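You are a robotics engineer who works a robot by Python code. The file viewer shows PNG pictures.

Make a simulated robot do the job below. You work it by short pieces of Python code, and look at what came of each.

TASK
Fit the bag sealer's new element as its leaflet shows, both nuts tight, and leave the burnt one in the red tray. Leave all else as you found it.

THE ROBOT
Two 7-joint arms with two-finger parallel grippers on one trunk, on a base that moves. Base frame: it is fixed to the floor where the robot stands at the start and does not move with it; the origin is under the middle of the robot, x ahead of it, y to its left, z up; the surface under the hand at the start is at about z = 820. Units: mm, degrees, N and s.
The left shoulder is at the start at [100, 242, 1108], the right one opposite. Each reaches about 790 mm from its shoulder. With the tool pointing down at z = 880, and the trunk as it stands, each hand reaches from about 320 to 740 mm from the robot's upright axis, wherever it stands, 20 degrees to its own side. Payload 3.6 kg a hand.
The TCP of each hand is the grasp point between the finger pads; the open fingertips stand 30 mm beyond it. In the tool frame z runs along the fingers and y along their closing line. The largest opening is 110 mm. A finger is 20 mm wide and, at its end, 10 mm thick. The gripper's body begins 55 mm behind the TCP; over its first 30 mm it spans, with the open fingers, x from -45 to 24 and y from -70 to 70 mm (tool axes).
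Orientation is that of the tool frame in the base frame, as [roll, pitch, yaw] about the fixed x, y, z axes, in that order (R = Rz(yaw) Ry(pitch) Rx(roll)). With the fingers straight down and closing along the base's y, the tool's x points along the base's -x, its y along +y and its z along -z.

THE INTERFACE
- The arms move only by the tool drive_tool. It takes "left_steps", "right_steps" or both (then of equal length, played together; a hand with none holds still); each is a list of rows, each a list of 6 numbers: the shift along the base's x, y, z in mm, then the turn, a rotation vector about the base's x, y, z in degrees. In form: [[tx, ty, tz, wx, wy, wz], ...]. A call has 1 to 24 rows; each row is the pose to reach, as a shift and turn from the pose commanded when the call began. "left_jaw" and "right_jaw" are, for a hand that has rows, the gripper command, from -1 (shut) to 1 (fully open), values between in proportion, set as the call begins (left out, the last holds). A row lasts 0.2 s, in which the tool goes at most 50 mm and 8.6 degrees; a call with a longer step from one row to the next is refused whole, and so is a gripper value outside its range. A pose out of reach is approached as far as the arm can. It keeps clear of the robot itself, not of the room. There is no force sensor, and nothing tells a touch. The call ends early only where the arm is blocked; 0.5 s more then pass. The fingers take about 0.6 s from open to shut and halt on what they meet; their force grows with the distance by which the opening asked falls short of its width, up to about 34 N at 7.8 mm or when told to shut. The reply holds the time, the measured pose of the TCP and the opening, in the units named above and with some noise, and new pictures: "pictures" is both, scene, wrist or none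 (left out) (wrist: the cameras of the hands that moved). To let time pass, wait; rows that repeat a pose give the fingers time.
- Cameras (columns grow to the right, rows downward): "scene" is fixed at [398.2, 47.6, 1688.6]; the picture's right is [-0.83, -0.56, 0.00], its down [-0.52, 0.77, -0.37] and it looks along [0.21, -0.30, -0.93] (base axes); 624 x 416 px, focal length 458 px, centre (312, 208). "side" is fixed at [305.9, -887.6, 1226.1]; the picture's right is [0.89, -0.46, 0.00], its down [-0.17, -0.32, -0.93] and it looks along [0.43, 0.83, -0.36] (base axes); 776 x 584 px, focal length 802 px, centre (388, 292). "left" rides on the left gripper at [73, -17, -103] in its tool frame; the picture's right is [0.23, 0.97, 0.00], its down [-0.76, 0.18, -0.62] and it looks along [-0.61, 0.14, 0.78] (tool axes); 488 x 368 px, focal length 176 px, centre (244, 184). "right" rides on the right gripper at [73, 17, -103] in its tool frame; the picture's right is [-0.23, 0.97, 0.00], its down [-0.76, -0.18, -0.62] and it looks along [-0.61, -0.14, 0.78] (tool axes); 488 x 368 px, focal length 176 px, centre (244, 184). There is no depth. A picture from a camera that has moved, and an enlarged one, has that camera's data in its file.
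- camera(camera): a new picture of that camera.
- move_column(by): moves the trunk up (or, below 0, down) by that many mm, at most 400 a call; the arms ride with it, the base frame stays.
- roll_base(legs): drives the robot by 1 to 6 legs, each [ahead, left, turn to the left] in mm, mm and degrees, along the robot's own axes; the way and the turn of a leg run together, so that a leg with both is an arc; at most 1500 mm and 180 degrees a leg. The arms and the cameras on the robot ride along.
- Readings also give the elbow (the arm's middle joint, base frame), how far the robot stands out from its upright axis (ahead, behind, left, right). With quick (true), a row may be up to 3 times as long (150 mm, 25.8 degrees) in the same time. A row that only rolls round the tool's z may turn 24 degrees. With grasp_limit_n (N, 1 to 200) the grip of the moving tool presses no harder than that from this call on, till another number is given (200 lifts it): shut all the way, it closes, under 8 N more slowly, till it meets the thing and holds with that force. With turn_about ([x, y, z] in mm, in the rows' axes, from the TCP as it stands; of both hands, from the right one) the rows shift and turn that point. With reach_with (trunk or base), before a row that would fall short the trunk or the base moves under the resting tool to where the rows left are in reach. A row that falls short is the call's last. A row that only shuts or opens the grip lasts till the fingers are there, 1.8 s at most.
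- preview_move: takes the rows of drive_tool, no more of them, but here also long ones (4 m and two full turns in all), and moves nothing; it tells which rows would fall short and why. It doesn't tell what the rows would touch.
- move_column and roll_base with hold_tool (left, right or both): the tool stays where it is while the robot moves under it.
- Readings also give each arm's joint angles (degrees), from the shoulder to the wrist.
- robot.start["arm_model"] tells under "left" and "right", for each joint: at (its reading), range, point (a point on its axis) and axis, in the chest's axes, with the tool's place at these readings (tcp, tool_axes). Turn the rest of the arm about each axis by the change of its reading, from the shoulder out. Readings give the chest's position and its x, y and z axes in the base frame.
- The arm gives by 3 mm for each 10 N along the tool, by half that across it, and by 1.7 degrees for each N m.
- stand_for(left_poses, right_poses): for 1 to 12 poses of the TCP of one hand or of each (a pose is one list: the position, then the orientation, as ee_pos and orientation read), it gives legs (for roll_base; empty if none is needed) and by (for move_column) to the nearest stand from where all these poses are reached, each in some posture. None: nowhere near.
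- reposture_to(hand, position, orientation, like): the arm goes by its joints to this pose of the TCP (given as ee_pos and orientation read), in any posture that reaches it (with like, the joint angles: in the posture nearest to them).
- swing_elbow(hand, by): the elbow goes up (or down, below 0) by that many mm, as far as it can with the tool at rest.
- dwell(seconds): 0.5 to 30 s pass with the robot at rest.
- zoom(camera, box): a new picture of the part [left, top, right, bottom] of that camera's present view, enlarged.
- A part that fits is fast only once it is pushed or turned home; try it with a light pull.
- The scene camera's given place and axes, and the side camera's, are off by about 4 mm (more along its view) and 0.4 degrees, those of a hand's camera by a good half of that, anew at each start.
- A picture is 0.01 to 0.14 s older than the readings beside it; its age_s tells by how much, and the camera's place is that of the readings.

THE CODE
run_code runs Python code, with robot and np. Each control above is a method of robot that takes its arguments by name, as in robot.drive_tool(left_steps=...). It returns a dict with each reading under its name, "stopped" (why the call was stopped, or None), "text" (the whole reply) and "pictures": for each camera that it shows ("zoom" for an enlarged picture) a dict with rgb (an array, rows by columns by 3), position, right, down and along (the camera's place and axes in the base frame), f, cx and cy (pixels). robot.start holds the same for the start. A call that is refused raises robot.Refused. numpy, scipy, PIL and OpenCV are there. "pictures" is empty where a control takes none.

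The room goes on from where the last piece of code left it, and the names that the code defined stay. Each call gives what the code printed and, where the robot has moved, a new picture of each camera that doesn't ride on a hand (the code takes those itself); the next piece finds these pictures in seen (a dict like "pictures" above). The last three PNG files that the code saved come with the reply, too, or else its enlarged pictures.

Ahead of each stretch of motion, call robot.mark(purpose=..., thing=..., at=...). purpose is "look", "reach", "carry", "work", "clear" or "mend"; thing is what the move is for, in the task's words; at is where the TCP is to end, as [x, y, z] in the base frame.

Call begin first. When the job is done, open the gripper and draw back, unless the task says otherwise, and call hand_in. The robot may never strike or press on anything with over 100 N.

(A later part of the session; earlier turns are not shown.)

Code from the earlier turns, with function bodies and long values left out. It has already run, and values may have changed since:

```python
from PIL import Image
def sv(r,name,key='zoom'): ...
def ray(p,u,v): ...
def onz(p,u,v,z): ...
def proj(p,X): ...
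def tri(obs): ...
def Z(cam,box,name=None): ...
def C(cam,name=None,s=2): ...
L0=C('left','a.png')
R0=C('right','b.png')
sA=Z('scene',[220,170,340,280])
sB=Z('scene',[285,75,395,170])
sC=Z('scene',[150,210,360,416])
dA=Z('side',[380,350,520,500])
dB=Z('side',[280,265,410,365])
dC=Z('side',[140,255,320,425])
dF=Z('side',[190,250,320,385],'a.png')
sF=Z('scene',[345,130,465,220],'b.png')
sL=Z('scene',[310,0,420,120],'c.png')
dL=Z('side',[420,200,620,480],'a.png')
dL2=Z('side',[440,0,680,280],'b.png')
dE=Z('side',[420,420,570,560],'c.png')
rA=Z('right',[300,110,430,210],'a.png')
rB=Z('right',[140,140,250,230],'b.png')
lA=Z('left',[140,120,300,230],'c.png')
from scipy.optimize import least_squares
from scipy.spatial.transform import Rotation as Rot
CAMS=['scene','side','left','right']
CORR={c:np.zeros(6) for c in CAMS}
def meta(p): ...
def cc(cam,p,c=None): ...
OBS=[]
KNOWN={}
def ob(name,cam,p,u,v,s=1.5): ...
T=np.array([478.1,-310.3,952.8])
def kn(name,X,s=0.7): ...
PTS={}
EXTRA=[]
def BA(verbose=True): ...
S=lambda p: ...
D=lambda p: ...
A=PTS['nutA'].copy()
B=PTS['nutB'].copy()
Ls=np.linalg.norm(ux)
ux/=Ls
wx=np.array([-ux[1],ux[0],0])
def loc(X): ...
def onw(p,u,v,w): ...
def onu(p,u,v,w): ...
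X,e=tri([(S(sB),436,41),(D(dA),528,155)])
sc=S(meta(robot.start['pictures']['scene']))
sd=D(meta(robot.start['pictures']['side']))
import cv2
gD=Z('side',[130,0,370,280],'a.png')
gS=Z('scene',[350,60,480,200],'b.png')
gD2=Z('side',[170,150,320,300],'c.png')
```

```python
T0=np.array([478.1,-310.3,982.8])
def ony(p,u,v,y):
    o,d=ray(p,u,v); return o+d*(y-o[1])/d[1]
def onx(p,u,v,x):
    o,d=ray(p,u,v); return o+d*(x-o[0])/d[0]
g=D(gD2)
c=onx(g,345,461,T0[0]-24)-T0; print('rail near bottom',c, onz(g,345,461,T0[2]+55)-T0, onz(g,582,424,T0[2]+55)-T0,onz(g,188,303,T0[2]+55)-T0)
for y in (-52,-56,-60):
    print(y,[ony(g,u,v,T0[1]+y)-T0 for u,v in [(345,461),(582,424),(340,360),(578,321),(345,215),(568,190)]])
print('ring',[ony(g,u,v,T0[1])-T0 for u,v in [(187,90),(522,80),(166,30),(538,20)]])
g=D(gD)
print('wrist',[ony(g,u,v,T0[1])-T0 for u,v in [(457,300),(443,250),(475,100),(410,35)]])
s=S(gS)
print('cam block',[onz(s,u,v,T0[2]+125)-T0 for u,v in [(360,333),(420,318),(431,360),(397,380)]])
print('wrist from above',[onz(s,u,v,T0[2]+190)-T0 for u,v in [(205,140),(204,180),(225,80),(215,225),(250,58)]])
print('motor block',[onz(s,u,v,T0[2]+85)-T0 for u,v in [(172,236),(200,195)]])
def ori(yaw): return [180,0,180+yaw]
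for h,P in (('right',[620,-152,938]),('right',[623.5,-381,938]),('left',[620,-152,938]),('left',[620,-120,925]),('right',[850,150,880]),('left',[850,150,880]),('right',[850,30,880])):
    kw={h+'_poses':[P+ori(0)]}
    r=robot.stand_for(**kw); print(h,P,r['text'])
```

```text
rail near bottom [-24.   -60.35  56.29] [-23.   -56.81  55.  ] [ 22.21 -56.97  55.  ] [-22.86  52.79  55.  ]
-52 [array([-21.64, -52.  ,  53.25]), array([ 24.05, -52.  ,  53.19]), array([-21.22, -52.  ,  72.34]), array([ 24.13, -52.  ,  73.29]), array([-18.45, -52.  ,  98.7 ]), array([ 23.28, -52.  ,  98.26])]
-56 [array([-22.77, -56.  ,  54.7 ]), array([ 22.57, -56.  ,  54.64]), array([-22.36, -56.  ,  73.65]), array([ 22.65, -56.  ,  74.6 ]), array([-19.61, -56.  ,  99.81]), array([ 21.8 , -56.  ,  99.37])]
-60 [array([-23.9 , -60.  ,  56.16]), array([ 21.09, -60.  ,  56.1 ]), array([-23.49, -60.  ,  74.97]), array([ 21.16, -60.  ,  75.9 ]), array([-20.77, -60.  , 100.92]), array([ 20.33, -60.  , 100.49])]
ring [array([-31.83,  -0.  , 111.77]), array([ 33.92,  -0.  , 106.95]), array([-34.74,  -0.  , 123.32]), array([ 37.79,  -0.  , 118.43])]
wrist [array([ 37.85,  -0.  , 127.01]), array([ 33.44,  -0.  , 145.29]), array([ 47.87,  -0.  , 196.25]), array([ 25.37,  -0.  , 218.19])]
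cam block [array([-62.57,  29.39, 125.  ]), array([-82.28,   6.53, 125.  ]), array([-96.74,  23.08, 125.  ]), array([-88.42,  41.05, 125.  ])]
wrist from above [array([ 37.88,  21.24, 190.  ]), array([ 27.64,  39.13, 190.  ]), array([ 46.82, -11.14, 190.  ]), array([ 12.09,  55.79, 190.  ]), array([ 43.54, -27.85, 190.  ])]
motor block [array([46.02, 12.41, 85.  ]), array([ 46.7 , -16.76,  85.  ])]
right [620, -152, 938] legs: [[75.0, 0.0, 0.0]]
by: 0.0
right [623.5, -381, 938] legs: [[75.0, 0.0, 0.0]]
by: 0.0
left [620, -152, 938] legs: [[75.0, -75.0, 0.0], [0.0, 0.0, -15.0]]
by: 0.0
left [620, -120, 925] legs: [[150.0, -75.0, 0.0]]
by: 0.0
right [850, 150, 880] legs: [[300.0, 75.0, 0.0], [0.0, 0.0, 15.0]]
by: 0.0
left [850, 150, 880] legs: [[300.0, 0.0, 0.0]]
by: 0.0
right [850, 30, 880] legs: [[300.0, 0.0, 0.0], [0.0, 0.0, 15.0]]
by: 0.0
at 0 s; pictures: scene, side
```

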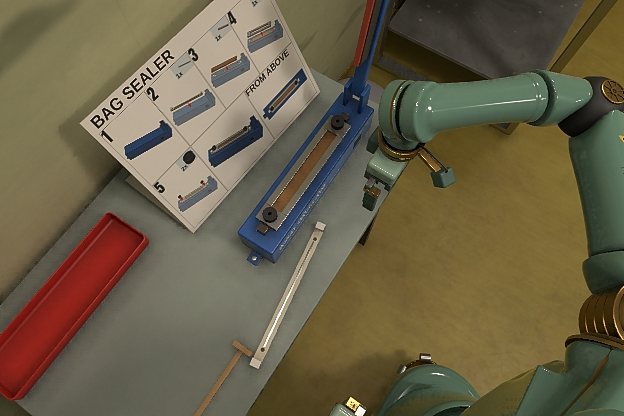

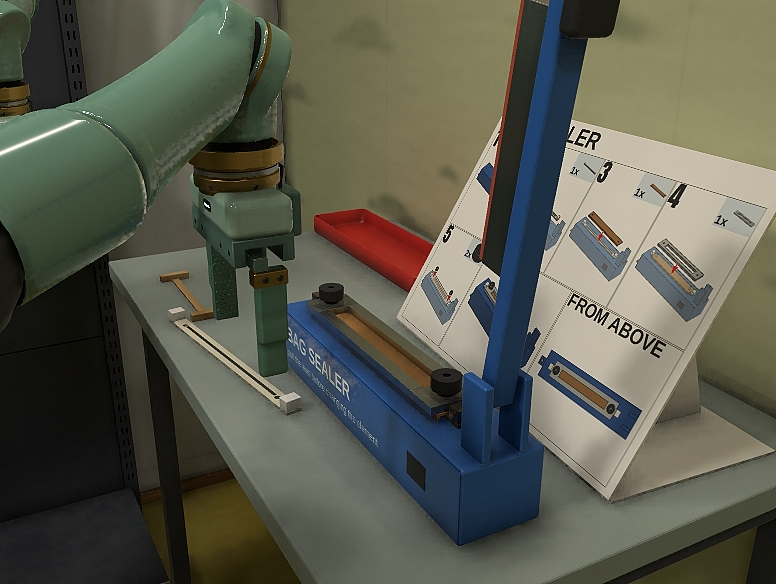

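```python
AM=robot.start['arm_model']
CH0=np.array(robot.start['chest position']); CA0=np.array(robot.start['chest axes'])
def fk(h,q,ch=CH0,ca=CA0):
    m=AM[h];R=np.eye(3);t=np.zeros(3);pts=[];axs=[]
    for i in range(7):
        p=np.array(m['point'][i]);a=np.array(m['axis'][i]);a=a/np.linalg.norm(a)
        pts.append(R@p+t);axs.append(R@a)
        Ri=Rot.from_rotvec(a*np.radians(q[i]-m['at'][i])).as_matrix()
        t=t+R@(p-Ri@p);R=R@Ri
    tcp=R@np.array(m['tcp'])+t; Rt=R@np.array(m['tool_axes']).T
    W=np.array(ca).T
    return ch+W@tcp, W@Rt, np.array([ch+W@p for p in pts]), np.array([W@a for a in axs])
for h in ('left','right'):
    p,R,pts,axs=fk(h,AM[h]['at']);print(h,p,R,pts,axs,sep='\n')
r=robot.preview_move(right_steps=[[141.3,158,-20,0,0,0],[141.3,158,-45,0,0,0],[141.3,158,-45,0,0,-70],[141.3,158,-45,0,0,90],[141.3,158,-45,0,0,180],[141.3,158,-45,0,0,240]]);print(r['text'],r.keys())
r=robot.preview_move(right_steps=[[145,-71,-45,0,0,0],[145,-71,-45,0,0,-60],[145,-71,-45,0,0,-90],[145,-71,-45,0,0,-120],[145,-71,-45,0,0,-150]]);print(r['text'])
Rr=cc('right',R0);Ll=cc('left',L0)
print('table corner',onz(Rr,115,141,821),onz(Rr,150,185,821))
print('base front',onz(Ll,250,22,100),onz(Ll,250,22,250))
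print('legs',onz(Rr,213,80,0),onz(Rr,376,33,0),onz(Ll,126,75,0),onz(Ll,274,107,0))
print('cart',[onz(sc,u,v,z) for z in (150,800) for u,v in [(385,25),(510,135),(520,75)]],tri([(sc,508,134),(Rr,113,188)]))
```

```text
left
[334.78  96.91 987.9 ]
[[-1. -0. -0.]
 [-0.  1.  0.]
 [ 0.  0. -1.]]
[[  99.93  174.2  1107.8 ]
 [  99.93  242.2  1107.81]
 [ 173.76  292.   1136.75]
 [ 361.22  383.58 1207.57]
 [ 371.18  287.48 1204.04]
 [ 334.82   96.89 1177.89]
 [ 334.84   96.89 1122.9 ]]
[[ 0.   -1.   -0.  ]
 [-0.36  0.    0.93]
 [-0.79 -0.53 -0.31]
 [ 0.32  0.07 -0.94]
 [ 0.19  0.97  0.13]
 [-0.65  0.57  0.5 ]
 [ 0.   -0.    1.  ]]
right
[ 477.16 -310.4   983.34]
[[-1. -0.  0.]
 [-0.  1. -0.]
 [-0. -0. -1.]]
[[  99.96 -173.2  1107.87]
 [  99.96 -241.2  1107.86]
 [ 143.58 -324.   1107.5 ]
 [ 270.73 -503.9  1113.01]
 [ 351.48 -455.11 1133.7 ]
 [ 477.11 -310.21 1173.35]
 [ 477.13 -310.21 1118.35]]
[[ 0.   -1.   -0.  ]
 [-0.01 -0.   -1.  ]
 [ 0.47 -0.88 -0.  ]
 [-0.19 -0.1   0.98]
 [ 0.64  0.74  0.2 ]
 [ 0.86  0.06 -0.5 ]
 [ 0.   -0.   -1.  ]]
every row is in reach dict_keys(['stopped', 'text', 'every row is in reach', 'pictures'])
right hand would fall short: row 5 (row 5: joint 3, 7 at its end (1 is at the shoulder); short by 2.0 mm and 10.0 degrees; another posture of the arm reaches the last pose; with reach_with the robot looks for a place from which the rows are in reach)
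table corner [ 477.63 -521.41  821.  ] [ 571.34 -516.65  821.  ]
base front [185.94  89.34 100.  ] [197.43  87.88 250.  ]
legs [ 516.13 -488.73    0.  ] [507.33 317.55   0.  ] [ 529.19 -498.49    0.  ] [503.33 319.4    0.  ]
cart [array([  942.24, -1324.72,   150.  ]), array([  269.41, -1131.83,   150.  ]), array([  355.71, -1410.93,   150.  ]), array([ 711.93, -744.61,  800.  ]), array([ 323.88, -633.37,  800.  ]), array([ 373.66, -794.33,  800.  ])] (array([ 377.94, -319.43, 1126.82]), [54.46, 54.46])
at 0 s; pictures: scene, side
```

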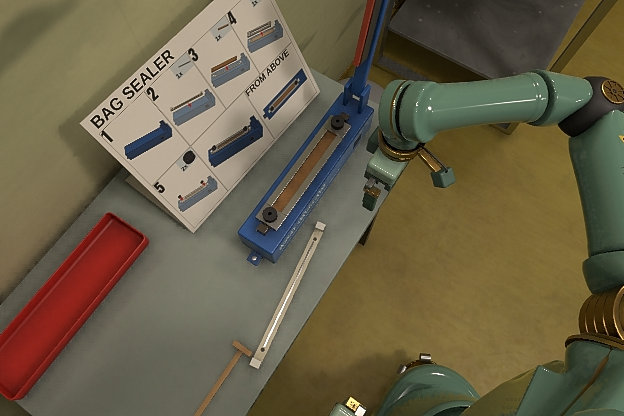

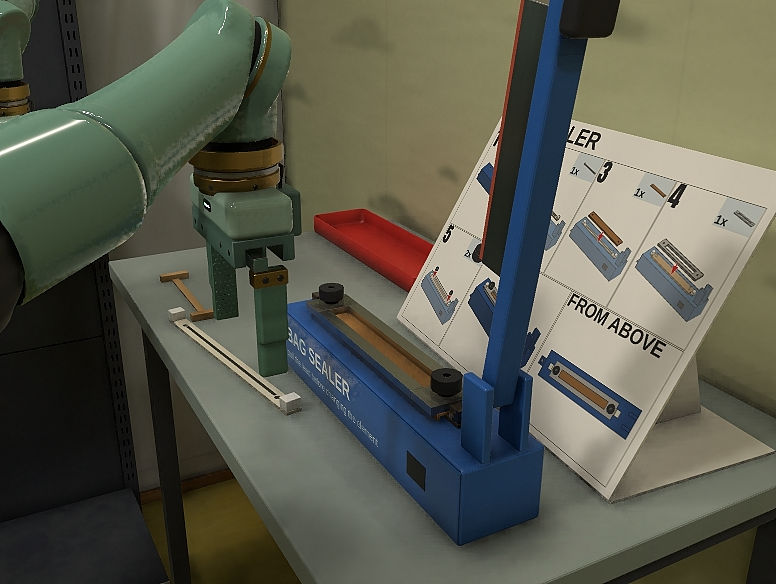

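```python
Rz=lambda a:Rot.from_euler('z',a,degrees=True).as_matrix()
Ry=lambda a:Rot.from_euler('y',a,degrees=True).as_matrix()
RD=np.diag([-1.,1,-1])
def TR(yaw,tilt=0): return Rz(yaw)@Ry(-tilt)@RD   # tilt>0 leans the hand toward its camera side
def eul(R): return Rot.from_matrix(R).as_euler('xyz',degrees=True).tolist()
def tcp_at(tip,R): return np.array(tip,float)-30*R[:,2]
print(TR(0,15)[:,2], TR(-90)[:,0])
def chest(bx,by,hd):
    return np.array([bx,by,0])+Rz(hd)@(CH0-[-1.8,-.7,0]), (Rz(hd)@CA0.T).T
def ik(h,P,R,q0,ch,ca,w=0.05):
    rg=np.array(AM[h]['range'])
    def f(q):
        p,Rr,_,_=fk(h,q,ch,ca)
        return np.r_[p-P,Rot.from_matrix(Rr@R.T).as_rotvec()*200,w*(q-q0)[:4]]
    s=least_squares(f,np.clip(q0,rg[:,0]+1,rg[:,1]-1),bounds=(rg[:,0],rg[:,1]))
    return s.x,np.linalg.norm(s.fun[:6]),fk(h,s.x,ch,ca)[2][3]
poses=[('A',[*A[:2],938],TR(-90))]
for y in (-175,-135,-90,-45,-5):
    R=TR(y,15);poses.append(('B%d'%y,tcp_at([B[0],B[1],910],R),R))
poses+=[('mid',[621,-290,922],TR(-89)),('new',[529,-100,852],TR(-80.4)),('tray',[835,140,858],TR(-89)),('trayup',[835,140,920],TR(-89)),('frame',[700,90,852],TR(-89)),('cover',[615,90,852],TR(-89)),('nutrest',[520,-300,856],TR(-89))]
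print(robot.stand_for(left_poses=[list(map(float,p))+eul(R) for n,p,R in poses[:12]])['text'])
for b in [(70,-100,-35),(90,-130,-25),(100,-130,-30)]:
    ch,ca=chest(*b); q=np.array(AM['left']['at']); print(b,'shoulder',fk('left',q,ch,ca)[2][1],'right tcp',fk('right',AM['right']['at'],ch,ca)[0])
    q[6]=0
    for n,p,R in poses:
        q,e,el=ik('left',np.array(p,float),R,q,ch,ca); print('  ',n,np.round(q),round(e,1),np.round(el))
```

```text
[ 0.26  0.   -0.97] [-0.  1.  0.]
legs: [[225.0, -150.0, 0.0], [0.0, 0.0, -30.0]]
by: 100.0
(70, -100, -35) shoulder [ 292.66   40.62 1107.81] right tcp [ 284.71 -628.41  983.34]
   A [ 117.   57. -103.  113.  128. -103.   32.] 0.0 [ 589.  135. 1147.]
   B-175 [ 109.   11. -102.   50.  151. -108.  -69.] 0.2 [ 565. -111. 1137.]
   B-135 [ 111.   21. -102.   67.  140.  -91.  -30.] 0.0 [ 586.  -63. 1145.]
   B-90 [ 112.   25. -102.   81.  123.  -81.   23.] 0.0 [ 593.  -38. 1150.]
   B-45 [ 113.   22. -102.   86.  113.  -88.   80.] 0.0 [ 588.  -53. 1153.]
   B-5 [ 112.   16. -101.   79.  117. -101.  125.] 0.0 [ 575.  -88. 1151.]
   mid [ 112.   32. -103.   90.  128.  -99.   33.] 0.0 [ 600.   -4. 1148.]
   new [ 108.   66. -111.  135.  107.  -92.   52.] 0.1 [ 575.  177. 1112.]
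   tray [ 108.   72. -112.   57.  128.  -92.  -43.] 0.1 [ 559.  205. 1108.]
   trayup [ 115.   73. -108.   59.  129. -105.  -36.] 0.0 [ 555.  211. 1124.]
   frame [ 112.   91. -111.  104.  115.  -94.  -12.] 0.0 [ 492.  282. 1101.]
   cover [ 111.  102. -110.  124.  111.  -97.   -1.] 0.0 [ 441.  316. 1092.]
   nutrest [ 104.   27. -103.  104.  116.  -93.   51.] 0.1 [ 598.  -29. 1109.]
(90, -130, -25) shoulder [ 284.86   47.15 1107.81] right tcp [ 393.2  -613.1   983.34]
   A [ 116.   46. -103.  111.  129. -101.   30.] 0.0 [ 582.  133. 1156.]
   B-175 [ 109.   -2. -102.   43.  153. -110.  -71.] 0.2 [ 550. -118. 1135.]
   B-135 [ 111.    9. -102.   63.  142.  -91.  -33.] 0.0 [ 574.  -67. 1145.]
   B-90 [ 112.   14. -102.   78.  125.  -80.   20.] 0.0 [ 583.  -39. 1153.]
   B-45 [ 113.   11. -101.   82.  114.  -87.   77.] 0.0 [ 578.  -53. 1155.]
   B-5 [ 112.    4. -101.   76.  117. -100.  123.] 0.0 [ 564.  -88. 1153.]
   mid [ 112.   20. -103.   87.  129.  -97.   30.] 0.0 [ 591.   -5. 1151.]
   new [ 110.   54. -112.  133.  107.  -89.   50.] 0.1 [ 571.  175. 1120.]
   tray [ 108.   59. -114.   54.  130.  -90.  -44.] 0.1 [ 559.  199. 1112.]
   trayup [ 114.   60. -110.   56.  132. -102.  -39.] 0.0 [ 554.  206. 1133.]
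   frame [ 113.   78. -113.  102.  116.  -91.  -13.] 0.1 [ 494.  281. 1112.]
   cover [ 113.   89. -113.  123.  111.  -94.   -2.] 0.0 [ 445.  316. 1102.]
   nutrest [ 105.   16. -104.  102.  117.  -91.   48.] 0.1 [ 589.  -27. 1114.]
(100, -130, -30) shoulder [ 309.55   29.49 1107.81] right tcp [ 359.95 -637.69  983.34]
   A [ 117.   55. -103.  118.  128. -102.   34.] 0.0 [ 601.  136. 1151.]
   B-175 [ 110.   10. -102.   60.  150. -105.  -65.] 0.1 [ 592. -101. 1143.]
   B-135 [ 112.   19. -102.   75.  139.  -88.  -27.] 0.0 [ 607.  -58. 1149.]
   B-90 [ 113.   23. -102.   88.  121.  -80.   27.] 0.0 [ 612.  -37. 1154.]
   B-45 [ 113.   19. -101.   91.  113.  -88.   84.] 0.0 [ 607.  -55. 1157.]
   B-5 [ 113.   12. -101.   85.  117. -102.  130.] 0.0 [ 595.  -90. 1155.]
   mid [ 113.   29. -103.   96.  128.  -98.   36.] 0.0 [ 618.   -3. 1151.]
   new [ 109.   63. -112.  140.  106.  -92.   55.] 0.0 [ 587.  174. 1113.]
   tray [ 109.   71. -113.   64.  126.  -91.  -41.] 0.1 [ 562.  215. 1111.]
   trayup [ 116.   72. -108.   65.  129. -104.  -34.] 0.0 [ 557.  220. 1126.]
   frame [ 112.   89. -112.  108.  114.  -94.  -12.] 0.0 [ 493.  283. 1102.]
   cover [ 112.  101. -112.  128.  110.  -97.   -2.] 0.0 [ 439.  314. 1092.]
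   nutrest [ 104.   23. -103.  109.  115.  -93.   55.] 0.1 [ 616.  -34. 1109.]
at 0 s; pictures: scene, side
```

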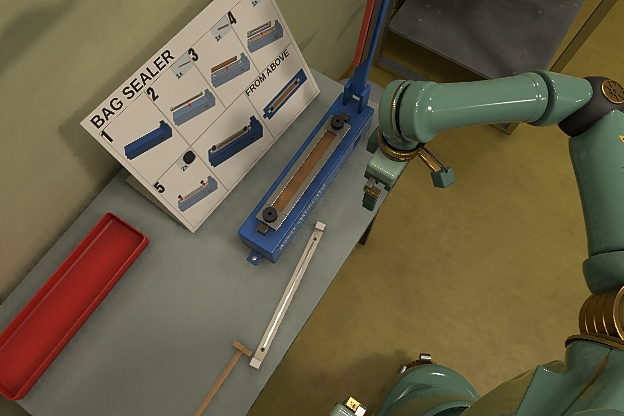

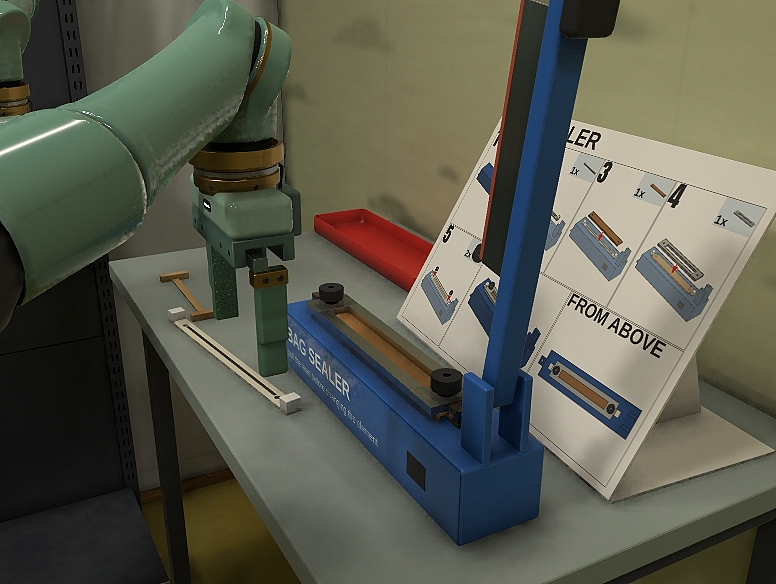

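```python
def box(cam,X,k=6):
    p=cc(cam,seen[cam] if cam in seen else robot.start['pictures'][cam]); u,v=proj(p,X)
    W,H=(624,416) if cam=='scene' else (776,584)
    w,h=W/k/2,H/k/2
    u=min(max(u,w),W-w);v=min(max(v,h),H-h)
    return [float(u-w),float(v-h),float(u+w),float(v+h)]
def crop(cam,p,X,half=90,s=4):
    q=cc(cam,p);u,v=proj(q,X);u0,v0=int(round(u))-half,int(round(v))-half
    im=Image.fromarray(p['rgb']).crop((u0,v0,u0+2*half,v0+2*half)).resize((2*half*s,2*half*s),Image.BICUBIC)
    q=dict(q);q['f']*=s;q['cx']=(q['cx']-u0)*s;q['cy']=(q['cy']-v0)*s;q['rgb']=np.array(im)
    return q
def gam(a,g=0.55): return (255*(a/255.)**g).astype(np.uint8)
def save(name,*ims): Image.fromarray(np.hstack(ims)).save(name)
REF={}
for n,X in (('A',A),('B',B)):
    for c in ('scene','side'): REF[n,c]=Z(c,box(c,X))
q1=crop('scene',REF['A','scene'],A,70,5);q2=crop('scene',REF['B','scene'],B,70,5)
save('a.png',gam(q1['rgb']),gam(q2['rgb']))
q3=crop('side',REF['A','side'],A-[0,0,8],120,3);q4=crop('side',REF['B','side'],B-[0,0,8],120,3)
save('b.png',gam(q3['rgb']),gam(q4['rgb']))
p=Z('scene',[115,85,219,165]);Image.fromarray(p['rgb']).resize((1248,832),Image.BICUBIC).save('c.png')
TRAY0=Z('scene',[0,200,170,416]); SC0=C('scene'); SD0=C('side')
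```

```text
at 0 s; pictures: a.png, b.png, c.png
```

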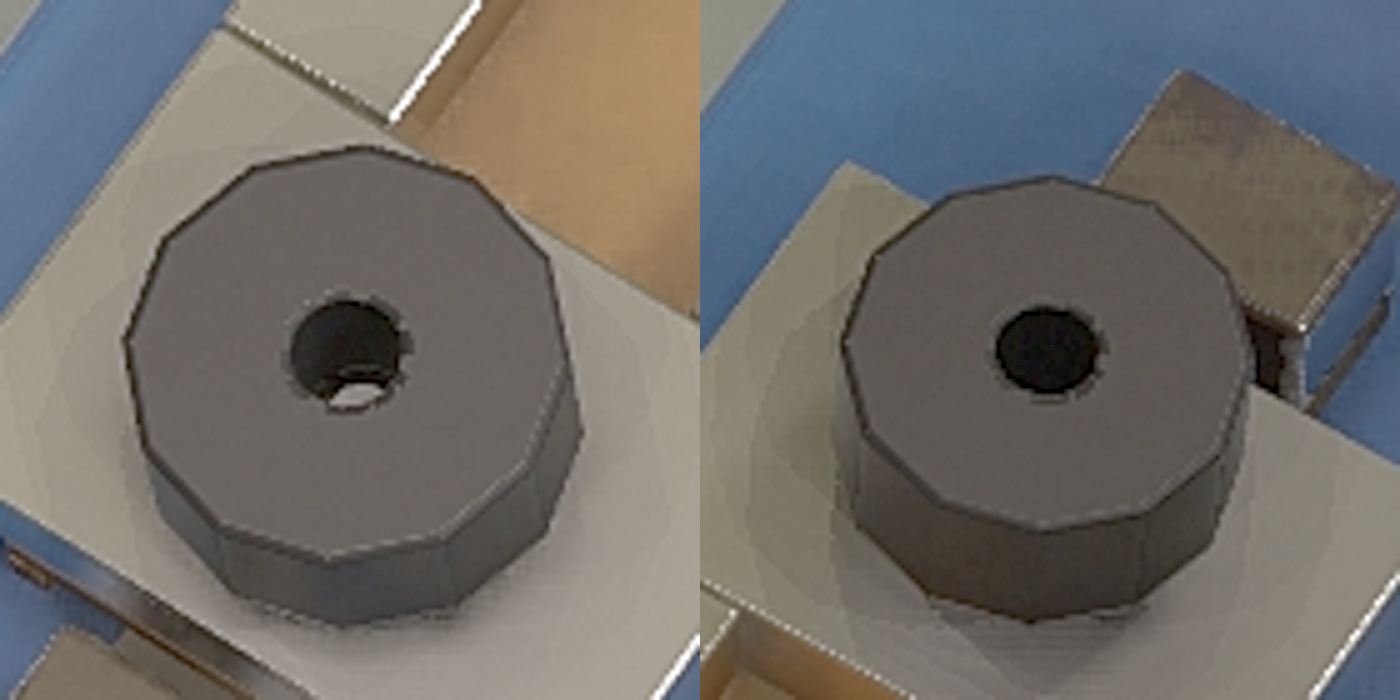

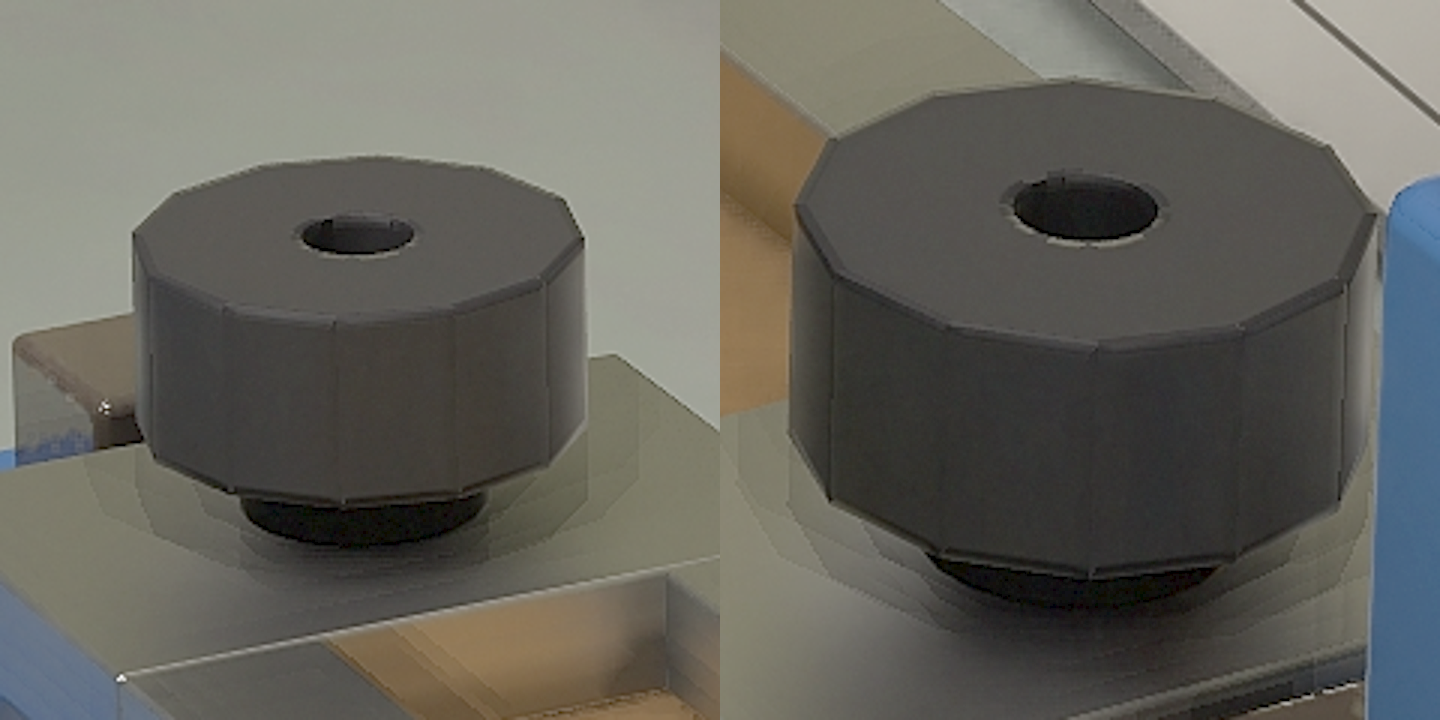

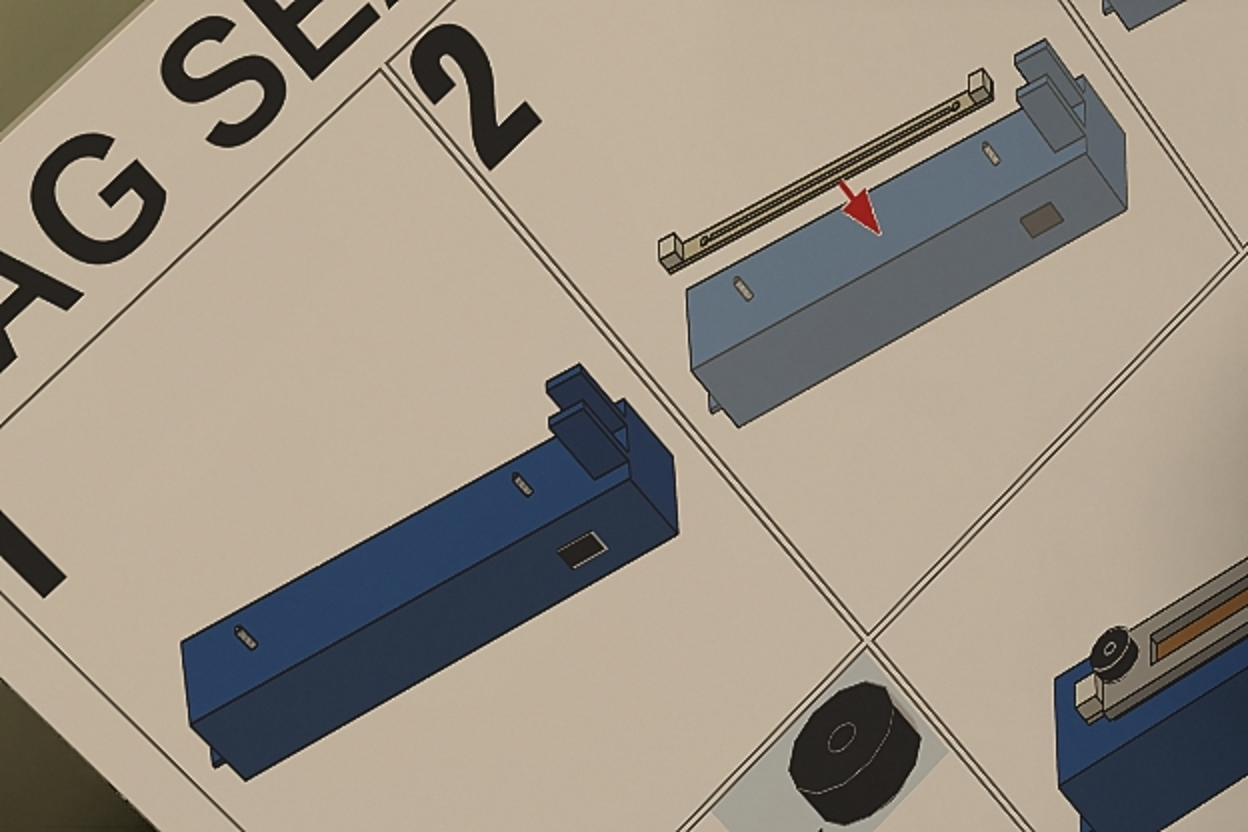

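```python
def polyfit(q,pts,z):
    P=np.array([onz(q,u,v,z) for u,v in pts]);c=P.mean(0);d=P-c
    a=np.arctan2(d[:,1],d[:,0]); ph=np.degrees(np.angle(np.exp(12j*a).sum()))/12
    return c,np.linalg.norm(d,axis=1).mean(),ph
print(polyfit(q1,[(365,146),(473,178),(547,258),(568,367),(531,467),(443,541),(332,559),(222,527),(146,446),(124,342),(163,238),(254,167)],921.4))
print(polyfit(q2,[(353,176),(457,203),(527,273),(552,368),(520,457),(443,514),(343,531),(240,505),(167,434),(142,343),(175,255),(250,195)],921.4))
print(onz(q3,358,236,921.7),onz(q4,366,209,921.7))
th=np.radians(-35);V=np.array([[np.sin(th)/th,-(1-np.cos(th))/th],[(1-np.cos(th))/th,np.sin(th)/th]])
leg=np.linalg.solve(V,[77,-108]);print(leg)
robot.mark(purpose='reach',thing='front nut of the bag sealer',at=[float(A[0]),float(A[1]),938])
r=robot.roll_base(legs=[[float(leg[0]),float(leg[1]),-35]]);print(r['text'])
```

```text
(array([ 619.47, -152.2 ,  921.4 ]), np.float64(13.2004349085189), np.float64(1.1632177122717642))
(array([ 623.46, -381.04,  921.4 ]), np.float64(13.295116991189678), np.float64(0.7878486496539088))
[ 619.35 -152.67  921.7 ] [ 623.35 -381.77  921.7 ]
[107.58 -81.1 ]
t: 2.3
left_ee_pos: [403.7, -222.9, 986.1]
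left_orientation: [180.0, -0.1, 144.4]
left_opening: 110.2
left_joint angles: [124.2, 32.2, -94.6, 134.8, 138.1, -99.0, 131.1]
left_elbow: [593.0, -6.0, 1206.3]
right_ee_pos: [281.9, -638.1, 982.1]
right_orientation: [180.0, -0.1, 144.5]
right_opening: 110.0
right_joint angles: [102.4, 62.2, -77.2, 110.8, 139.4, -127.1, 94.2]
right_elbow: [1.2, -673.1, 1112.3]
trunk travel left (down, up): [-225.0, 538.0]
robot x, y, heading: [71.9, -107.6, -35.4]
stands out: [532.0, 312.0, 444.0, 575.0]
chest position: [141.0, -154.6, 1112.3]
chest axes: [[0.7922, -0.5678, -0.2238], [0.5826, 0.8128, 0.0004], [0.1816, -0.1307, 0.9746]]
at 2 s; pictures: scene, side
```

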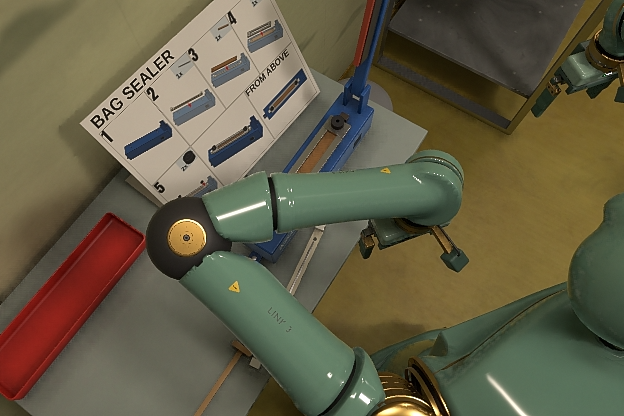

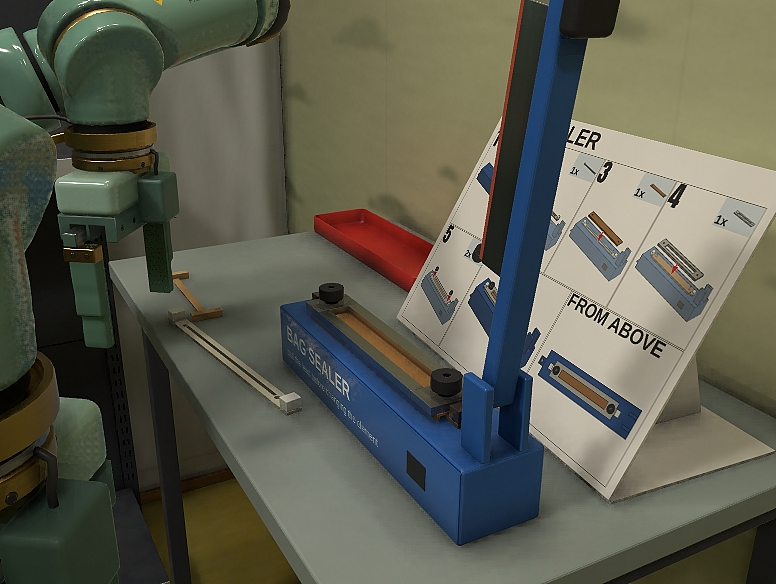

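```python
def meas(n=8):
    Ps=[];Rs=[]
    for i in range(n):
        r=robot.camera(camera='left')
        if 'left_ee_pos' in r:
            Ps.append(r['left_ee_pos']);Rs.append(Rot.from_euler('xyz',r['left_orientation'],degrees=True).as_matrix())
        else:
            p=r['pictures']['left'];Rc=np.array([p['right'],p['down'],p['along']]).T;Rt=Rc@RCT.T
            Ps.append(np.array(p['position'])-Rt@PCT);Rs.append(Rt)
    return np.mean(Ps,0),Rot.from_matrix(Rs).mean().as_matrix(),np.std(Ps,0)
r=robot.camera(camera='left');print(r.keys(),r['text'])
for i in range(4):
    p=robot.camera(camera='left')['pictures']['left'];print(p['position'].tolist(),p['right'].tolist(),p['down'].tolist(),p['along'].tolist())
print(L0['position'].tolist(),L0['right'].tolist(),L0['down'].tolist(),L0['along'].tolist())
print(robot.start['left_ee_pos'],robot.start['left_orientation'])
```

```text
dict_keys(['stopped', 'text', 'taken', 'pictures']) taken
[334.3, -196.9, 1091.5] [0.3816, 0.9244, 0.0018] [0.7224, -0.2995, 0.6232] [0.5766, -0.2365, -0.7821]
[334.3, -196.9, 1091.5] [0.3816, 0.9244, 0.0018] [0.7224, -0.2995, 0.6232] [0.5766, -0.2365, -0.7821]
[334.3, -196.9, 1091.5] [0.3816, 0.9244, 0.0018] [0.7224, -0.2995, 0.6232] [0.5766, -0.2365, -0.7821]
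[334.3, -196.9, 1091.5] [0.3816, 0.9244, 0.0018] [0.7224, -0.2995, 0.6232] [0.5766, -0.2365, -0.7821]
[261.5, 78.6, 1091.6] [-0.227, 0.9739, 0.0008] [0.7627, 0.1773, 0.6219] [0.6055, 0.1417, -0.783]
[334.0, 95.7, 987.7] [-180.0, -0.1, -179.9]
at 2 s; pictures: none, as the robot has not moved
```

```python
for i in range(3):
    r=robot.dwell(seconds=0.5); p=robot.camera(camera='left')['pictures']['left']
    R=Rot.from_euler('xyz',r['left_orientation'],degrees=True).as_matrix()
    print(r['t'],r['left_ee_pos'],r['left_orientation'],r['robot x, y, heading'],p['position'].tolist(),p['right'].tolist(),R.T@(p['position']-r['left_ee_pos']),fk('left',r['left_joint angles'],np.array(r['chest position']),np.array(r['chest axes']))[0],r['right_ee_pos'])
```

```text
2.9 [403.6, -223.4, 987.6] [-179.9, -0.1, 144.4] [71.9, -107.4, -35.4] [334.0, -195.1, 1090.0] [0.3806, 0.9247, 0.0007] [  73.24  -17.68 -102.24] [ 404.59 -223.2   988.84] [282.4, -637.7, 982.6]
3.4 [403.5, -223.3, 987.6] [-179.9, -0.1, 144.4] [71.9, -107.4, -35.4] [334.0, -195.0, 1090.0] [0.3806, 0.9247, 0.0006] [  73.16  -17.63 -102.24] [ 404.59 -223.1   988.84] [282.4, -637.6, 982.6]
3.9 [403.5, -223.3, 987.6] [-179.9, -0.1, 144.4] [71.9, -107.4, -35.4] [334.0, -195.0, 1090.0] [0.3807, 0.9247, 0.0007] [  73.16  -17.63 -102.24] [ 404.59 -223.1   988.84] [282.4, -637.7, 982.6]
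at 4 s; pictures: scene, side
```

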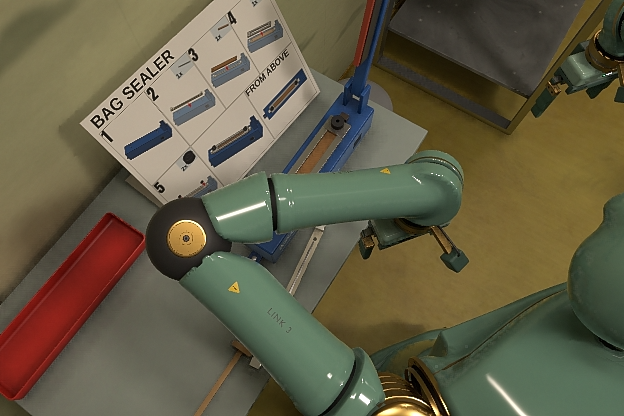

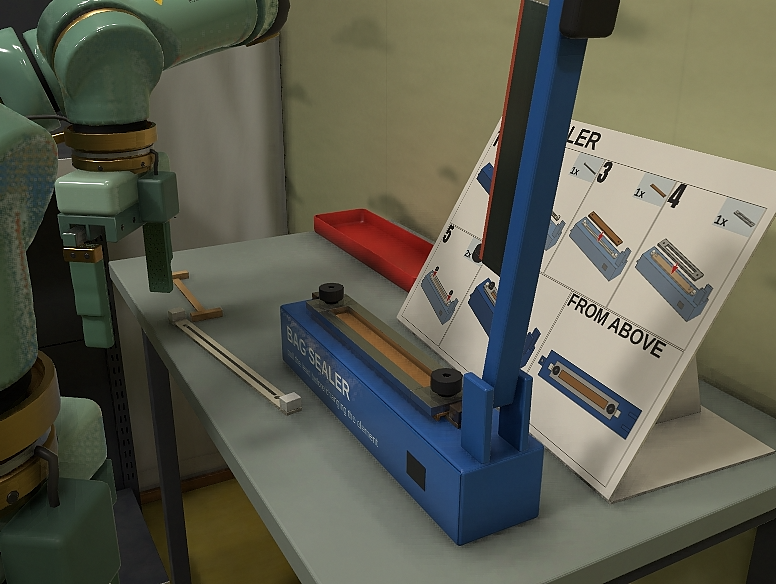

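```python
ST={'P':np.array(r['left_ee_pos'],float),'yaw':-35.6,'tilt':0.0,'R0':Rot.from_euler('xyz',r['left_orientation'],degrees=True).as_matrix()}
LAST={}
def jaw(mm): return float(np.clip(mm/55-1,-1,1))
def mk(purpose,thing,at): robot.mark(purpose=purpose,thing=thing,at=[float(x) for x in at])
def rd(r):
    P=np.array(r['left_ee_pos'],float);R=Rot.from_euler('xyz',r['left_orientation'],degrees=True).as_matrix();return P,R
def play(way,j=None,quiet=False,**kw):
    """way: list of (P,yaw,tilt) commanded poses, one per row"""
    r=None
    nch=int(np.ceil(len(way)/24)); sz=int(np.ceil(len(way)/nch))
    for k in range(0,len(way),sz):
        ch=way[k:k+sz];P0=ST['P'];R0_=ST['R0']
        rows=[[*map(float,np.array(P)-P0),*map(float,np.degrees(Rot.from_matrix(TR(y,t)@R0_.T).as_rotvec()))] for P,y,t in ch]
        a=dict(left_steps=rows,**kw)
        if j is not None and k==0: a['left_jaw']=j
        r=robot.drive_tool(**a)
        ST.update(P=np.array(ch[-1][0],float),yaw=ch[-1][1],tilt=ch[-1][2],R0=TR(ch[-1][1],ch[-1][2]))
        LAST['r']=r
        if r['stopped']: print('STOPPED',r['text']);break
    P,R=rd(r)
    if not quiet: print('t',r['t'],'cmd',ST['P'],round(ST['yaw'],1),'err',P-ST['P'],'rot',np.degrees(Rot.from_matrix(R@ST['R0'].T).as_rotvec()),'open',r['left_opening'],'q',np.round(r['left_joint angles']),'elb',r['left_elbow'])
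    return r
from scipy.interpolate import PchipInterpolator
def path(pts,v=35,w=8.3,ease=True,nmin=2):
    """smooth path from the present command through pts=[(P,yaw,tilt),...]"""
    K=np.array([[*ST['P'],ST['yaw'],ST['tilt']]]+[[*p,y,t] for p,y,t in pts],float)
    def cost(d): return np.maximum(np.linalg.norm(d[:,:3],axis=1)/v,np.linalg.norm(d[:,3:],axis=1)/w)
    s=np.r_[0,np.cumsum(np.maximum(cost(np.diff(K,axis=0)),1e-3))]
    f=PchipInterpolator(s,K);F=f(np.linspace(0,s[-1],600));c=np.r_[0,np.cumsum(cost(np.diff(F,axis=0))+1e-9)]
    n=max(nmin,int(np.ceil(c[-1]+(1 if ease else 0))))
    wts=np.ones(n)
    if ease and n>=3: wts[0]=wts[-1]=0.5
    tt=np.cumsum(wts)/wts.sum()*c[-1]
    Q=np.array([np.interp(tt,c,F[:,i]) for i in range(5)]).T
    return [(q[:3],q[3],q[4]) for q in Q]
mk('reach','front nut',[A[0],A[1],938])
way=path([([A[0]-25,A[1]-8,982],-200,0),([A[0],A[1],962],-224,0)],w=8.5,ease=False);print(len(way))
r=play(way,j=jaw(42))
def look(X,names=('a.png','b.png'),k=6,kw=3):
    d=Z('side',box('side',X,k),names[0])
    p=robot.camera(camera='left')['pictures']['left'];u,v=proj(p,X);w,h=488/kw/2,368/kw/2
    u=min(max(u,w),488-w);v=min(max(v,h),368-h)
    l=Z('left',[float(u-w),float(v-h),float(u+w),float(v+h)])
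    Image.fromarray(gam(l['rgb'],.75)).resize((976,736),Image.BICUBIC).save(names[1])
    l=dict(l);l['f']*=2;l['cx']*=2;l['cy']*=2
    return d,l
d,l=look(A+[0,0,8])
```

```text
23
t 8.9 cmd [ 619.43 -152.32  962.  ] -224.0 err [ 1.27  0.62 -0.4 ] rot [ 0.07  0.35 -0.2 ] open 42.1 q [  83.   56.  -57.  114.  142. -141.  -79.] elb [591.6, 120.4, 1057.1]
at 9 s; pictures: scene, side, a.png, b.png
```

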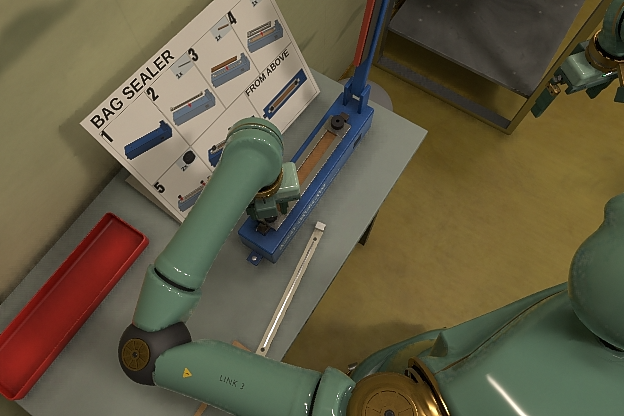

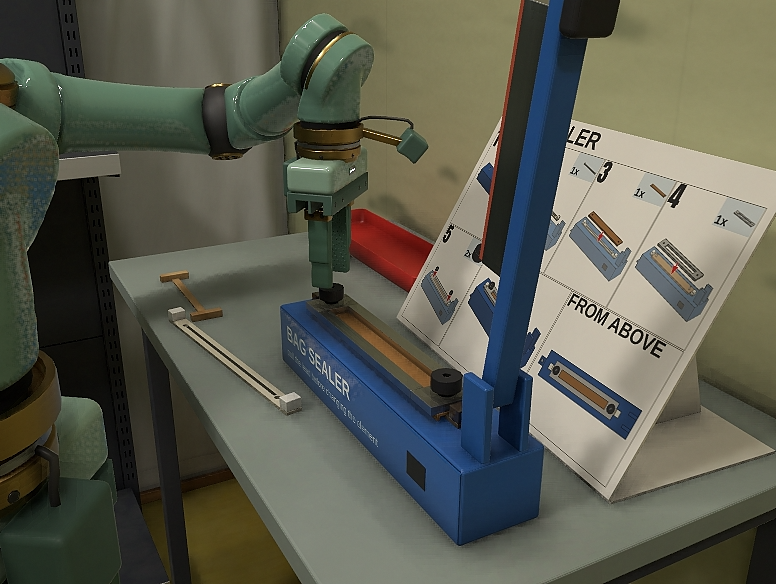

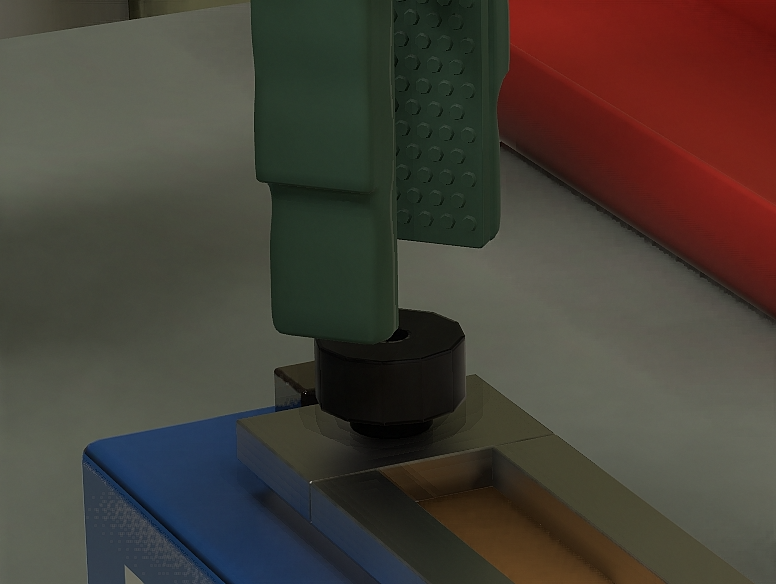

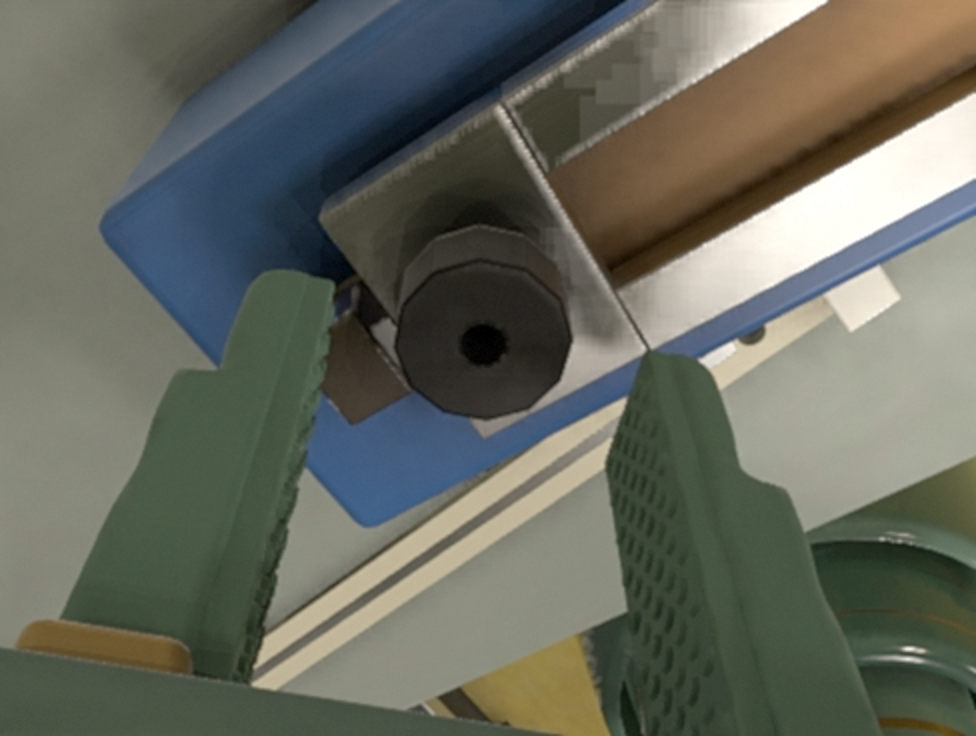

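```python
def draw(q,segs,img,col=(255,60,60)):
    img=np.ascontiguousarray(img)
    for a,b in segs:
        p0=(proj(q,a)-.5)*16;p1=(proj(q,b)-.5)*16
        cv2.line(img,tuple(int(x) for x in p0),tuple(int(x) for x in p1),col,1,cv2.LINE_AA,4)
    return img
def fsegs(P,R,op):
    s=[]
    for sg in (-1,1):
        c=[P+R@[x,sg*(op/2+y),30] for x,y in [(-10,0),(10,0),(10,10),(-10,10)]]
        s+=[(c[i],c[(i+1)%4]) for i in range(4)]+[(k,k-15*R[:,2]) for k in c]
    return s
def ring(c,rad,n=12,ph=1):
    pts=[np.array(c)+rad*np.array([np.cos(a),np.sin(a),0]) for a in np.radians(ph+np.arange(n)*360/n)]
    return [(pts[i],pts[(i+1)%n]) for i in range(n)]
P,R=rd(r)
im=draw(D(d),fsegs(P,R,r['left_opening'])+ring(A,13.2),gam(d['rgb']));Image.fromarray(im).resize((1164,876),Image.BICUBIC).save('a.png')
li=np.array(Image.fromarray(gam(l['rgb'],.75)).resize((976,736),Image.BICUBIC))
im=draw(cc('left',l),fsegs(P,R,r['left_opening'])+ring(A,13.2),li);Image.fromarray(im).save('b.png')
print(R.T@(l['position']-P), R.T@np.array([l['right'],l['down'],l['along']]).T)
R00=Rot.from_euler('xyz',robot.start['left_orientation'],degrees=True).as_matrix()
print((R00.T@np.array([L0['right'],L0['down'],L0['along']]).T).tolist(),(R.T@np.array([l['right'],l['down'],l['along']]).T).tolist())
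print(fk('left',r['left_joint angles'],np.array(r['chest position']),np.array(r['chest axes']))[0],P,r['chest position'])
```

```text
[  72.67  -16.16 -103.04] [[ 0.23 -0.76 -0.61]
 [ 0.97  0.18  0.14]
 [-0.   -0.62  0.78]]
[[0.22530093207520877, -0.761921703222506, -0.6071120603066631], [0.9742947062049098, 0.17596856801205518, 0.1406429878530615], [-0.00040677651194182966, -0.6232307527957061, 0.7819415810646997]] [[0.2275878182007796, -0.7622371004658314, -0.6059980691656108], [0.9737948271722815, 0.1758676186189349, 0.14432990532511225], [-0.0033925770611236148, -0.6229074035478686, 0.7822922718501034]]
[ 619.73 -151.32  962.72] [ 620.7 -151.7  961.6] [140.3, -153.5, 1113.6]
at 9 s; pictures: a.png, b.png
```

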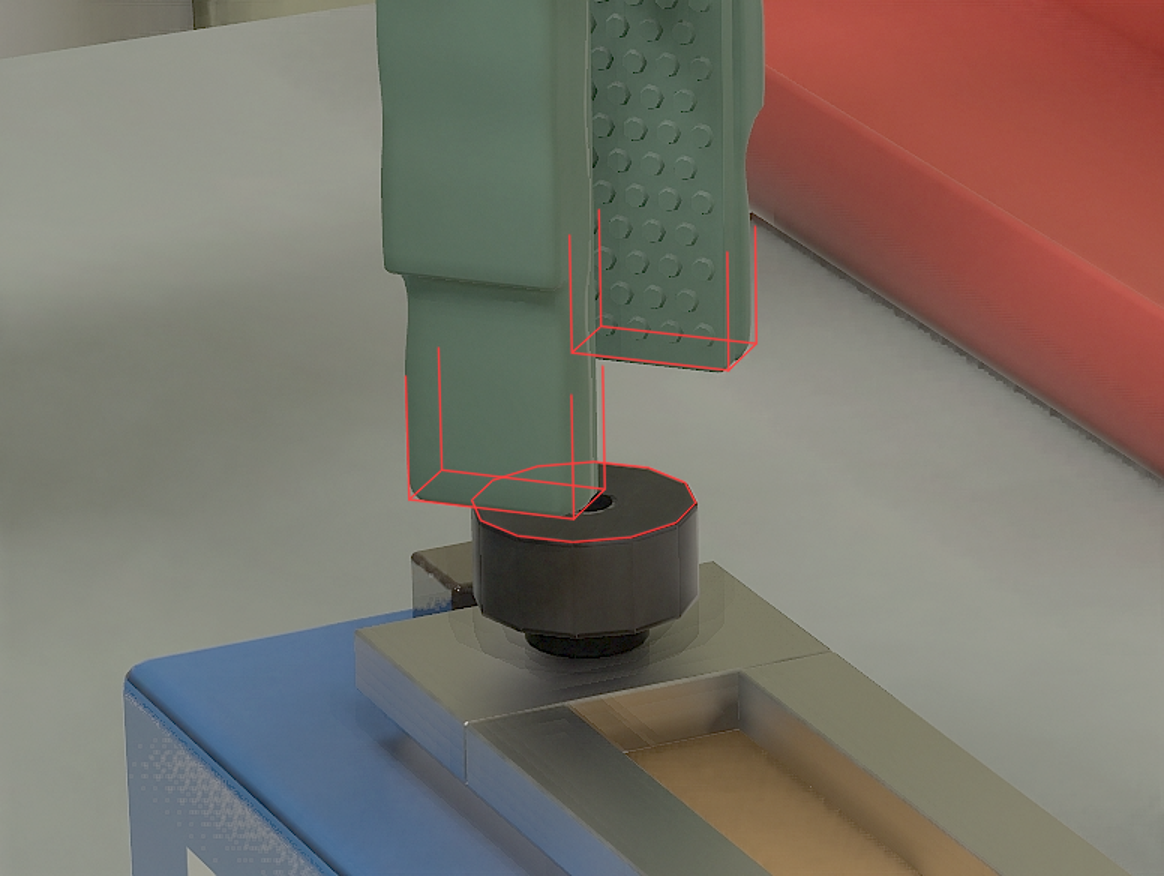

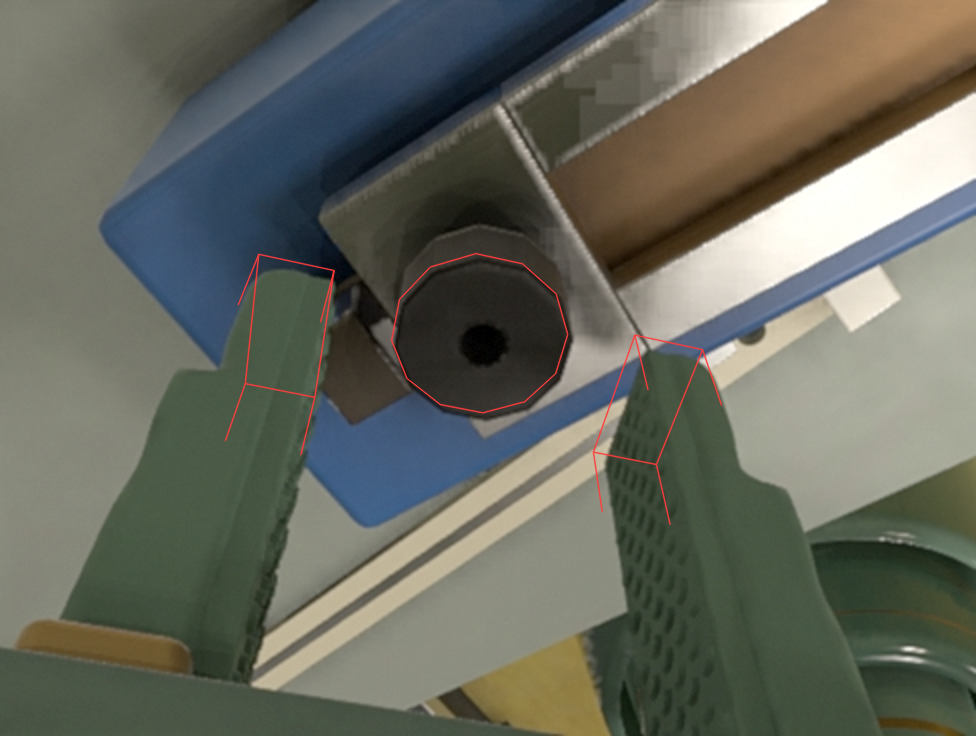

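```python
OFF=np.array([-0.5,-0.3,0])
def grip(mm=None,**kw):
    return play([(ST['P'].copy(),ST['yaw'],ST['tilt'])],j=(-1 if mm is None else jaw(mm)),**kw)
def twist(dyaw,dz=0,w=20,j=None,**kw):
    n=int(np.ceil(abs(dyaw)/w))+1;wt=np.ones(n);wt[0]=wt[-1]=.5;s=np.cumsum(wt)/wt.sum()
    P0=ST['P'].copy();y0=ST['yaw']
    return play([(P0+[0,0,dz*k],y0+dyaw*k,0) for k in s],j=j,**kw)
PA=np.array([A[0],A[1],938.0])+OFF
r=play(path([(PA,-224,0)],v=15))
r=grip()
mk('work','front nut',PA+[0,0,1.5])
try:
    r=twist(240,1.5)
except robot.Refused as e:
    print('refused',e)
d,l=look(A+[0,0,-3])
```

```text
t 10.0 cmd [ 618.93 -152.62  938.  ] -224.0 err [-1.03  1.22  0.4 ] rot [-0.01  0.28  0.1 ] open 42.1 q [  78.   56.  -55.  115.  136. -139.  -81.] elb [590.8, 124.1, 1039.6]
t 10.5 cmd [ 618.93 -152.62  938.  ] -224.0 err [-0.63  1.22  0.2 ] rot [-0.01  0.28  0.1 ] open 25.4 q [  78.   56.  -55.  115.  136. -139.  -81.] elb [590.8, 124.1, 1039.6]
t 13.6 cmd [ 618.93 -152.62  939.5 ] 16.0 err [1.07 0.22 0.7 ] rot [ 0.22 -0.04  0.3 ] open 25.4 q [ 113.   60.  -99.  115.  129. -107.  141.] elb [590.9, 133.6, 1136.2]
at 14 s; pictures: scene, side, a.png, b.png
```

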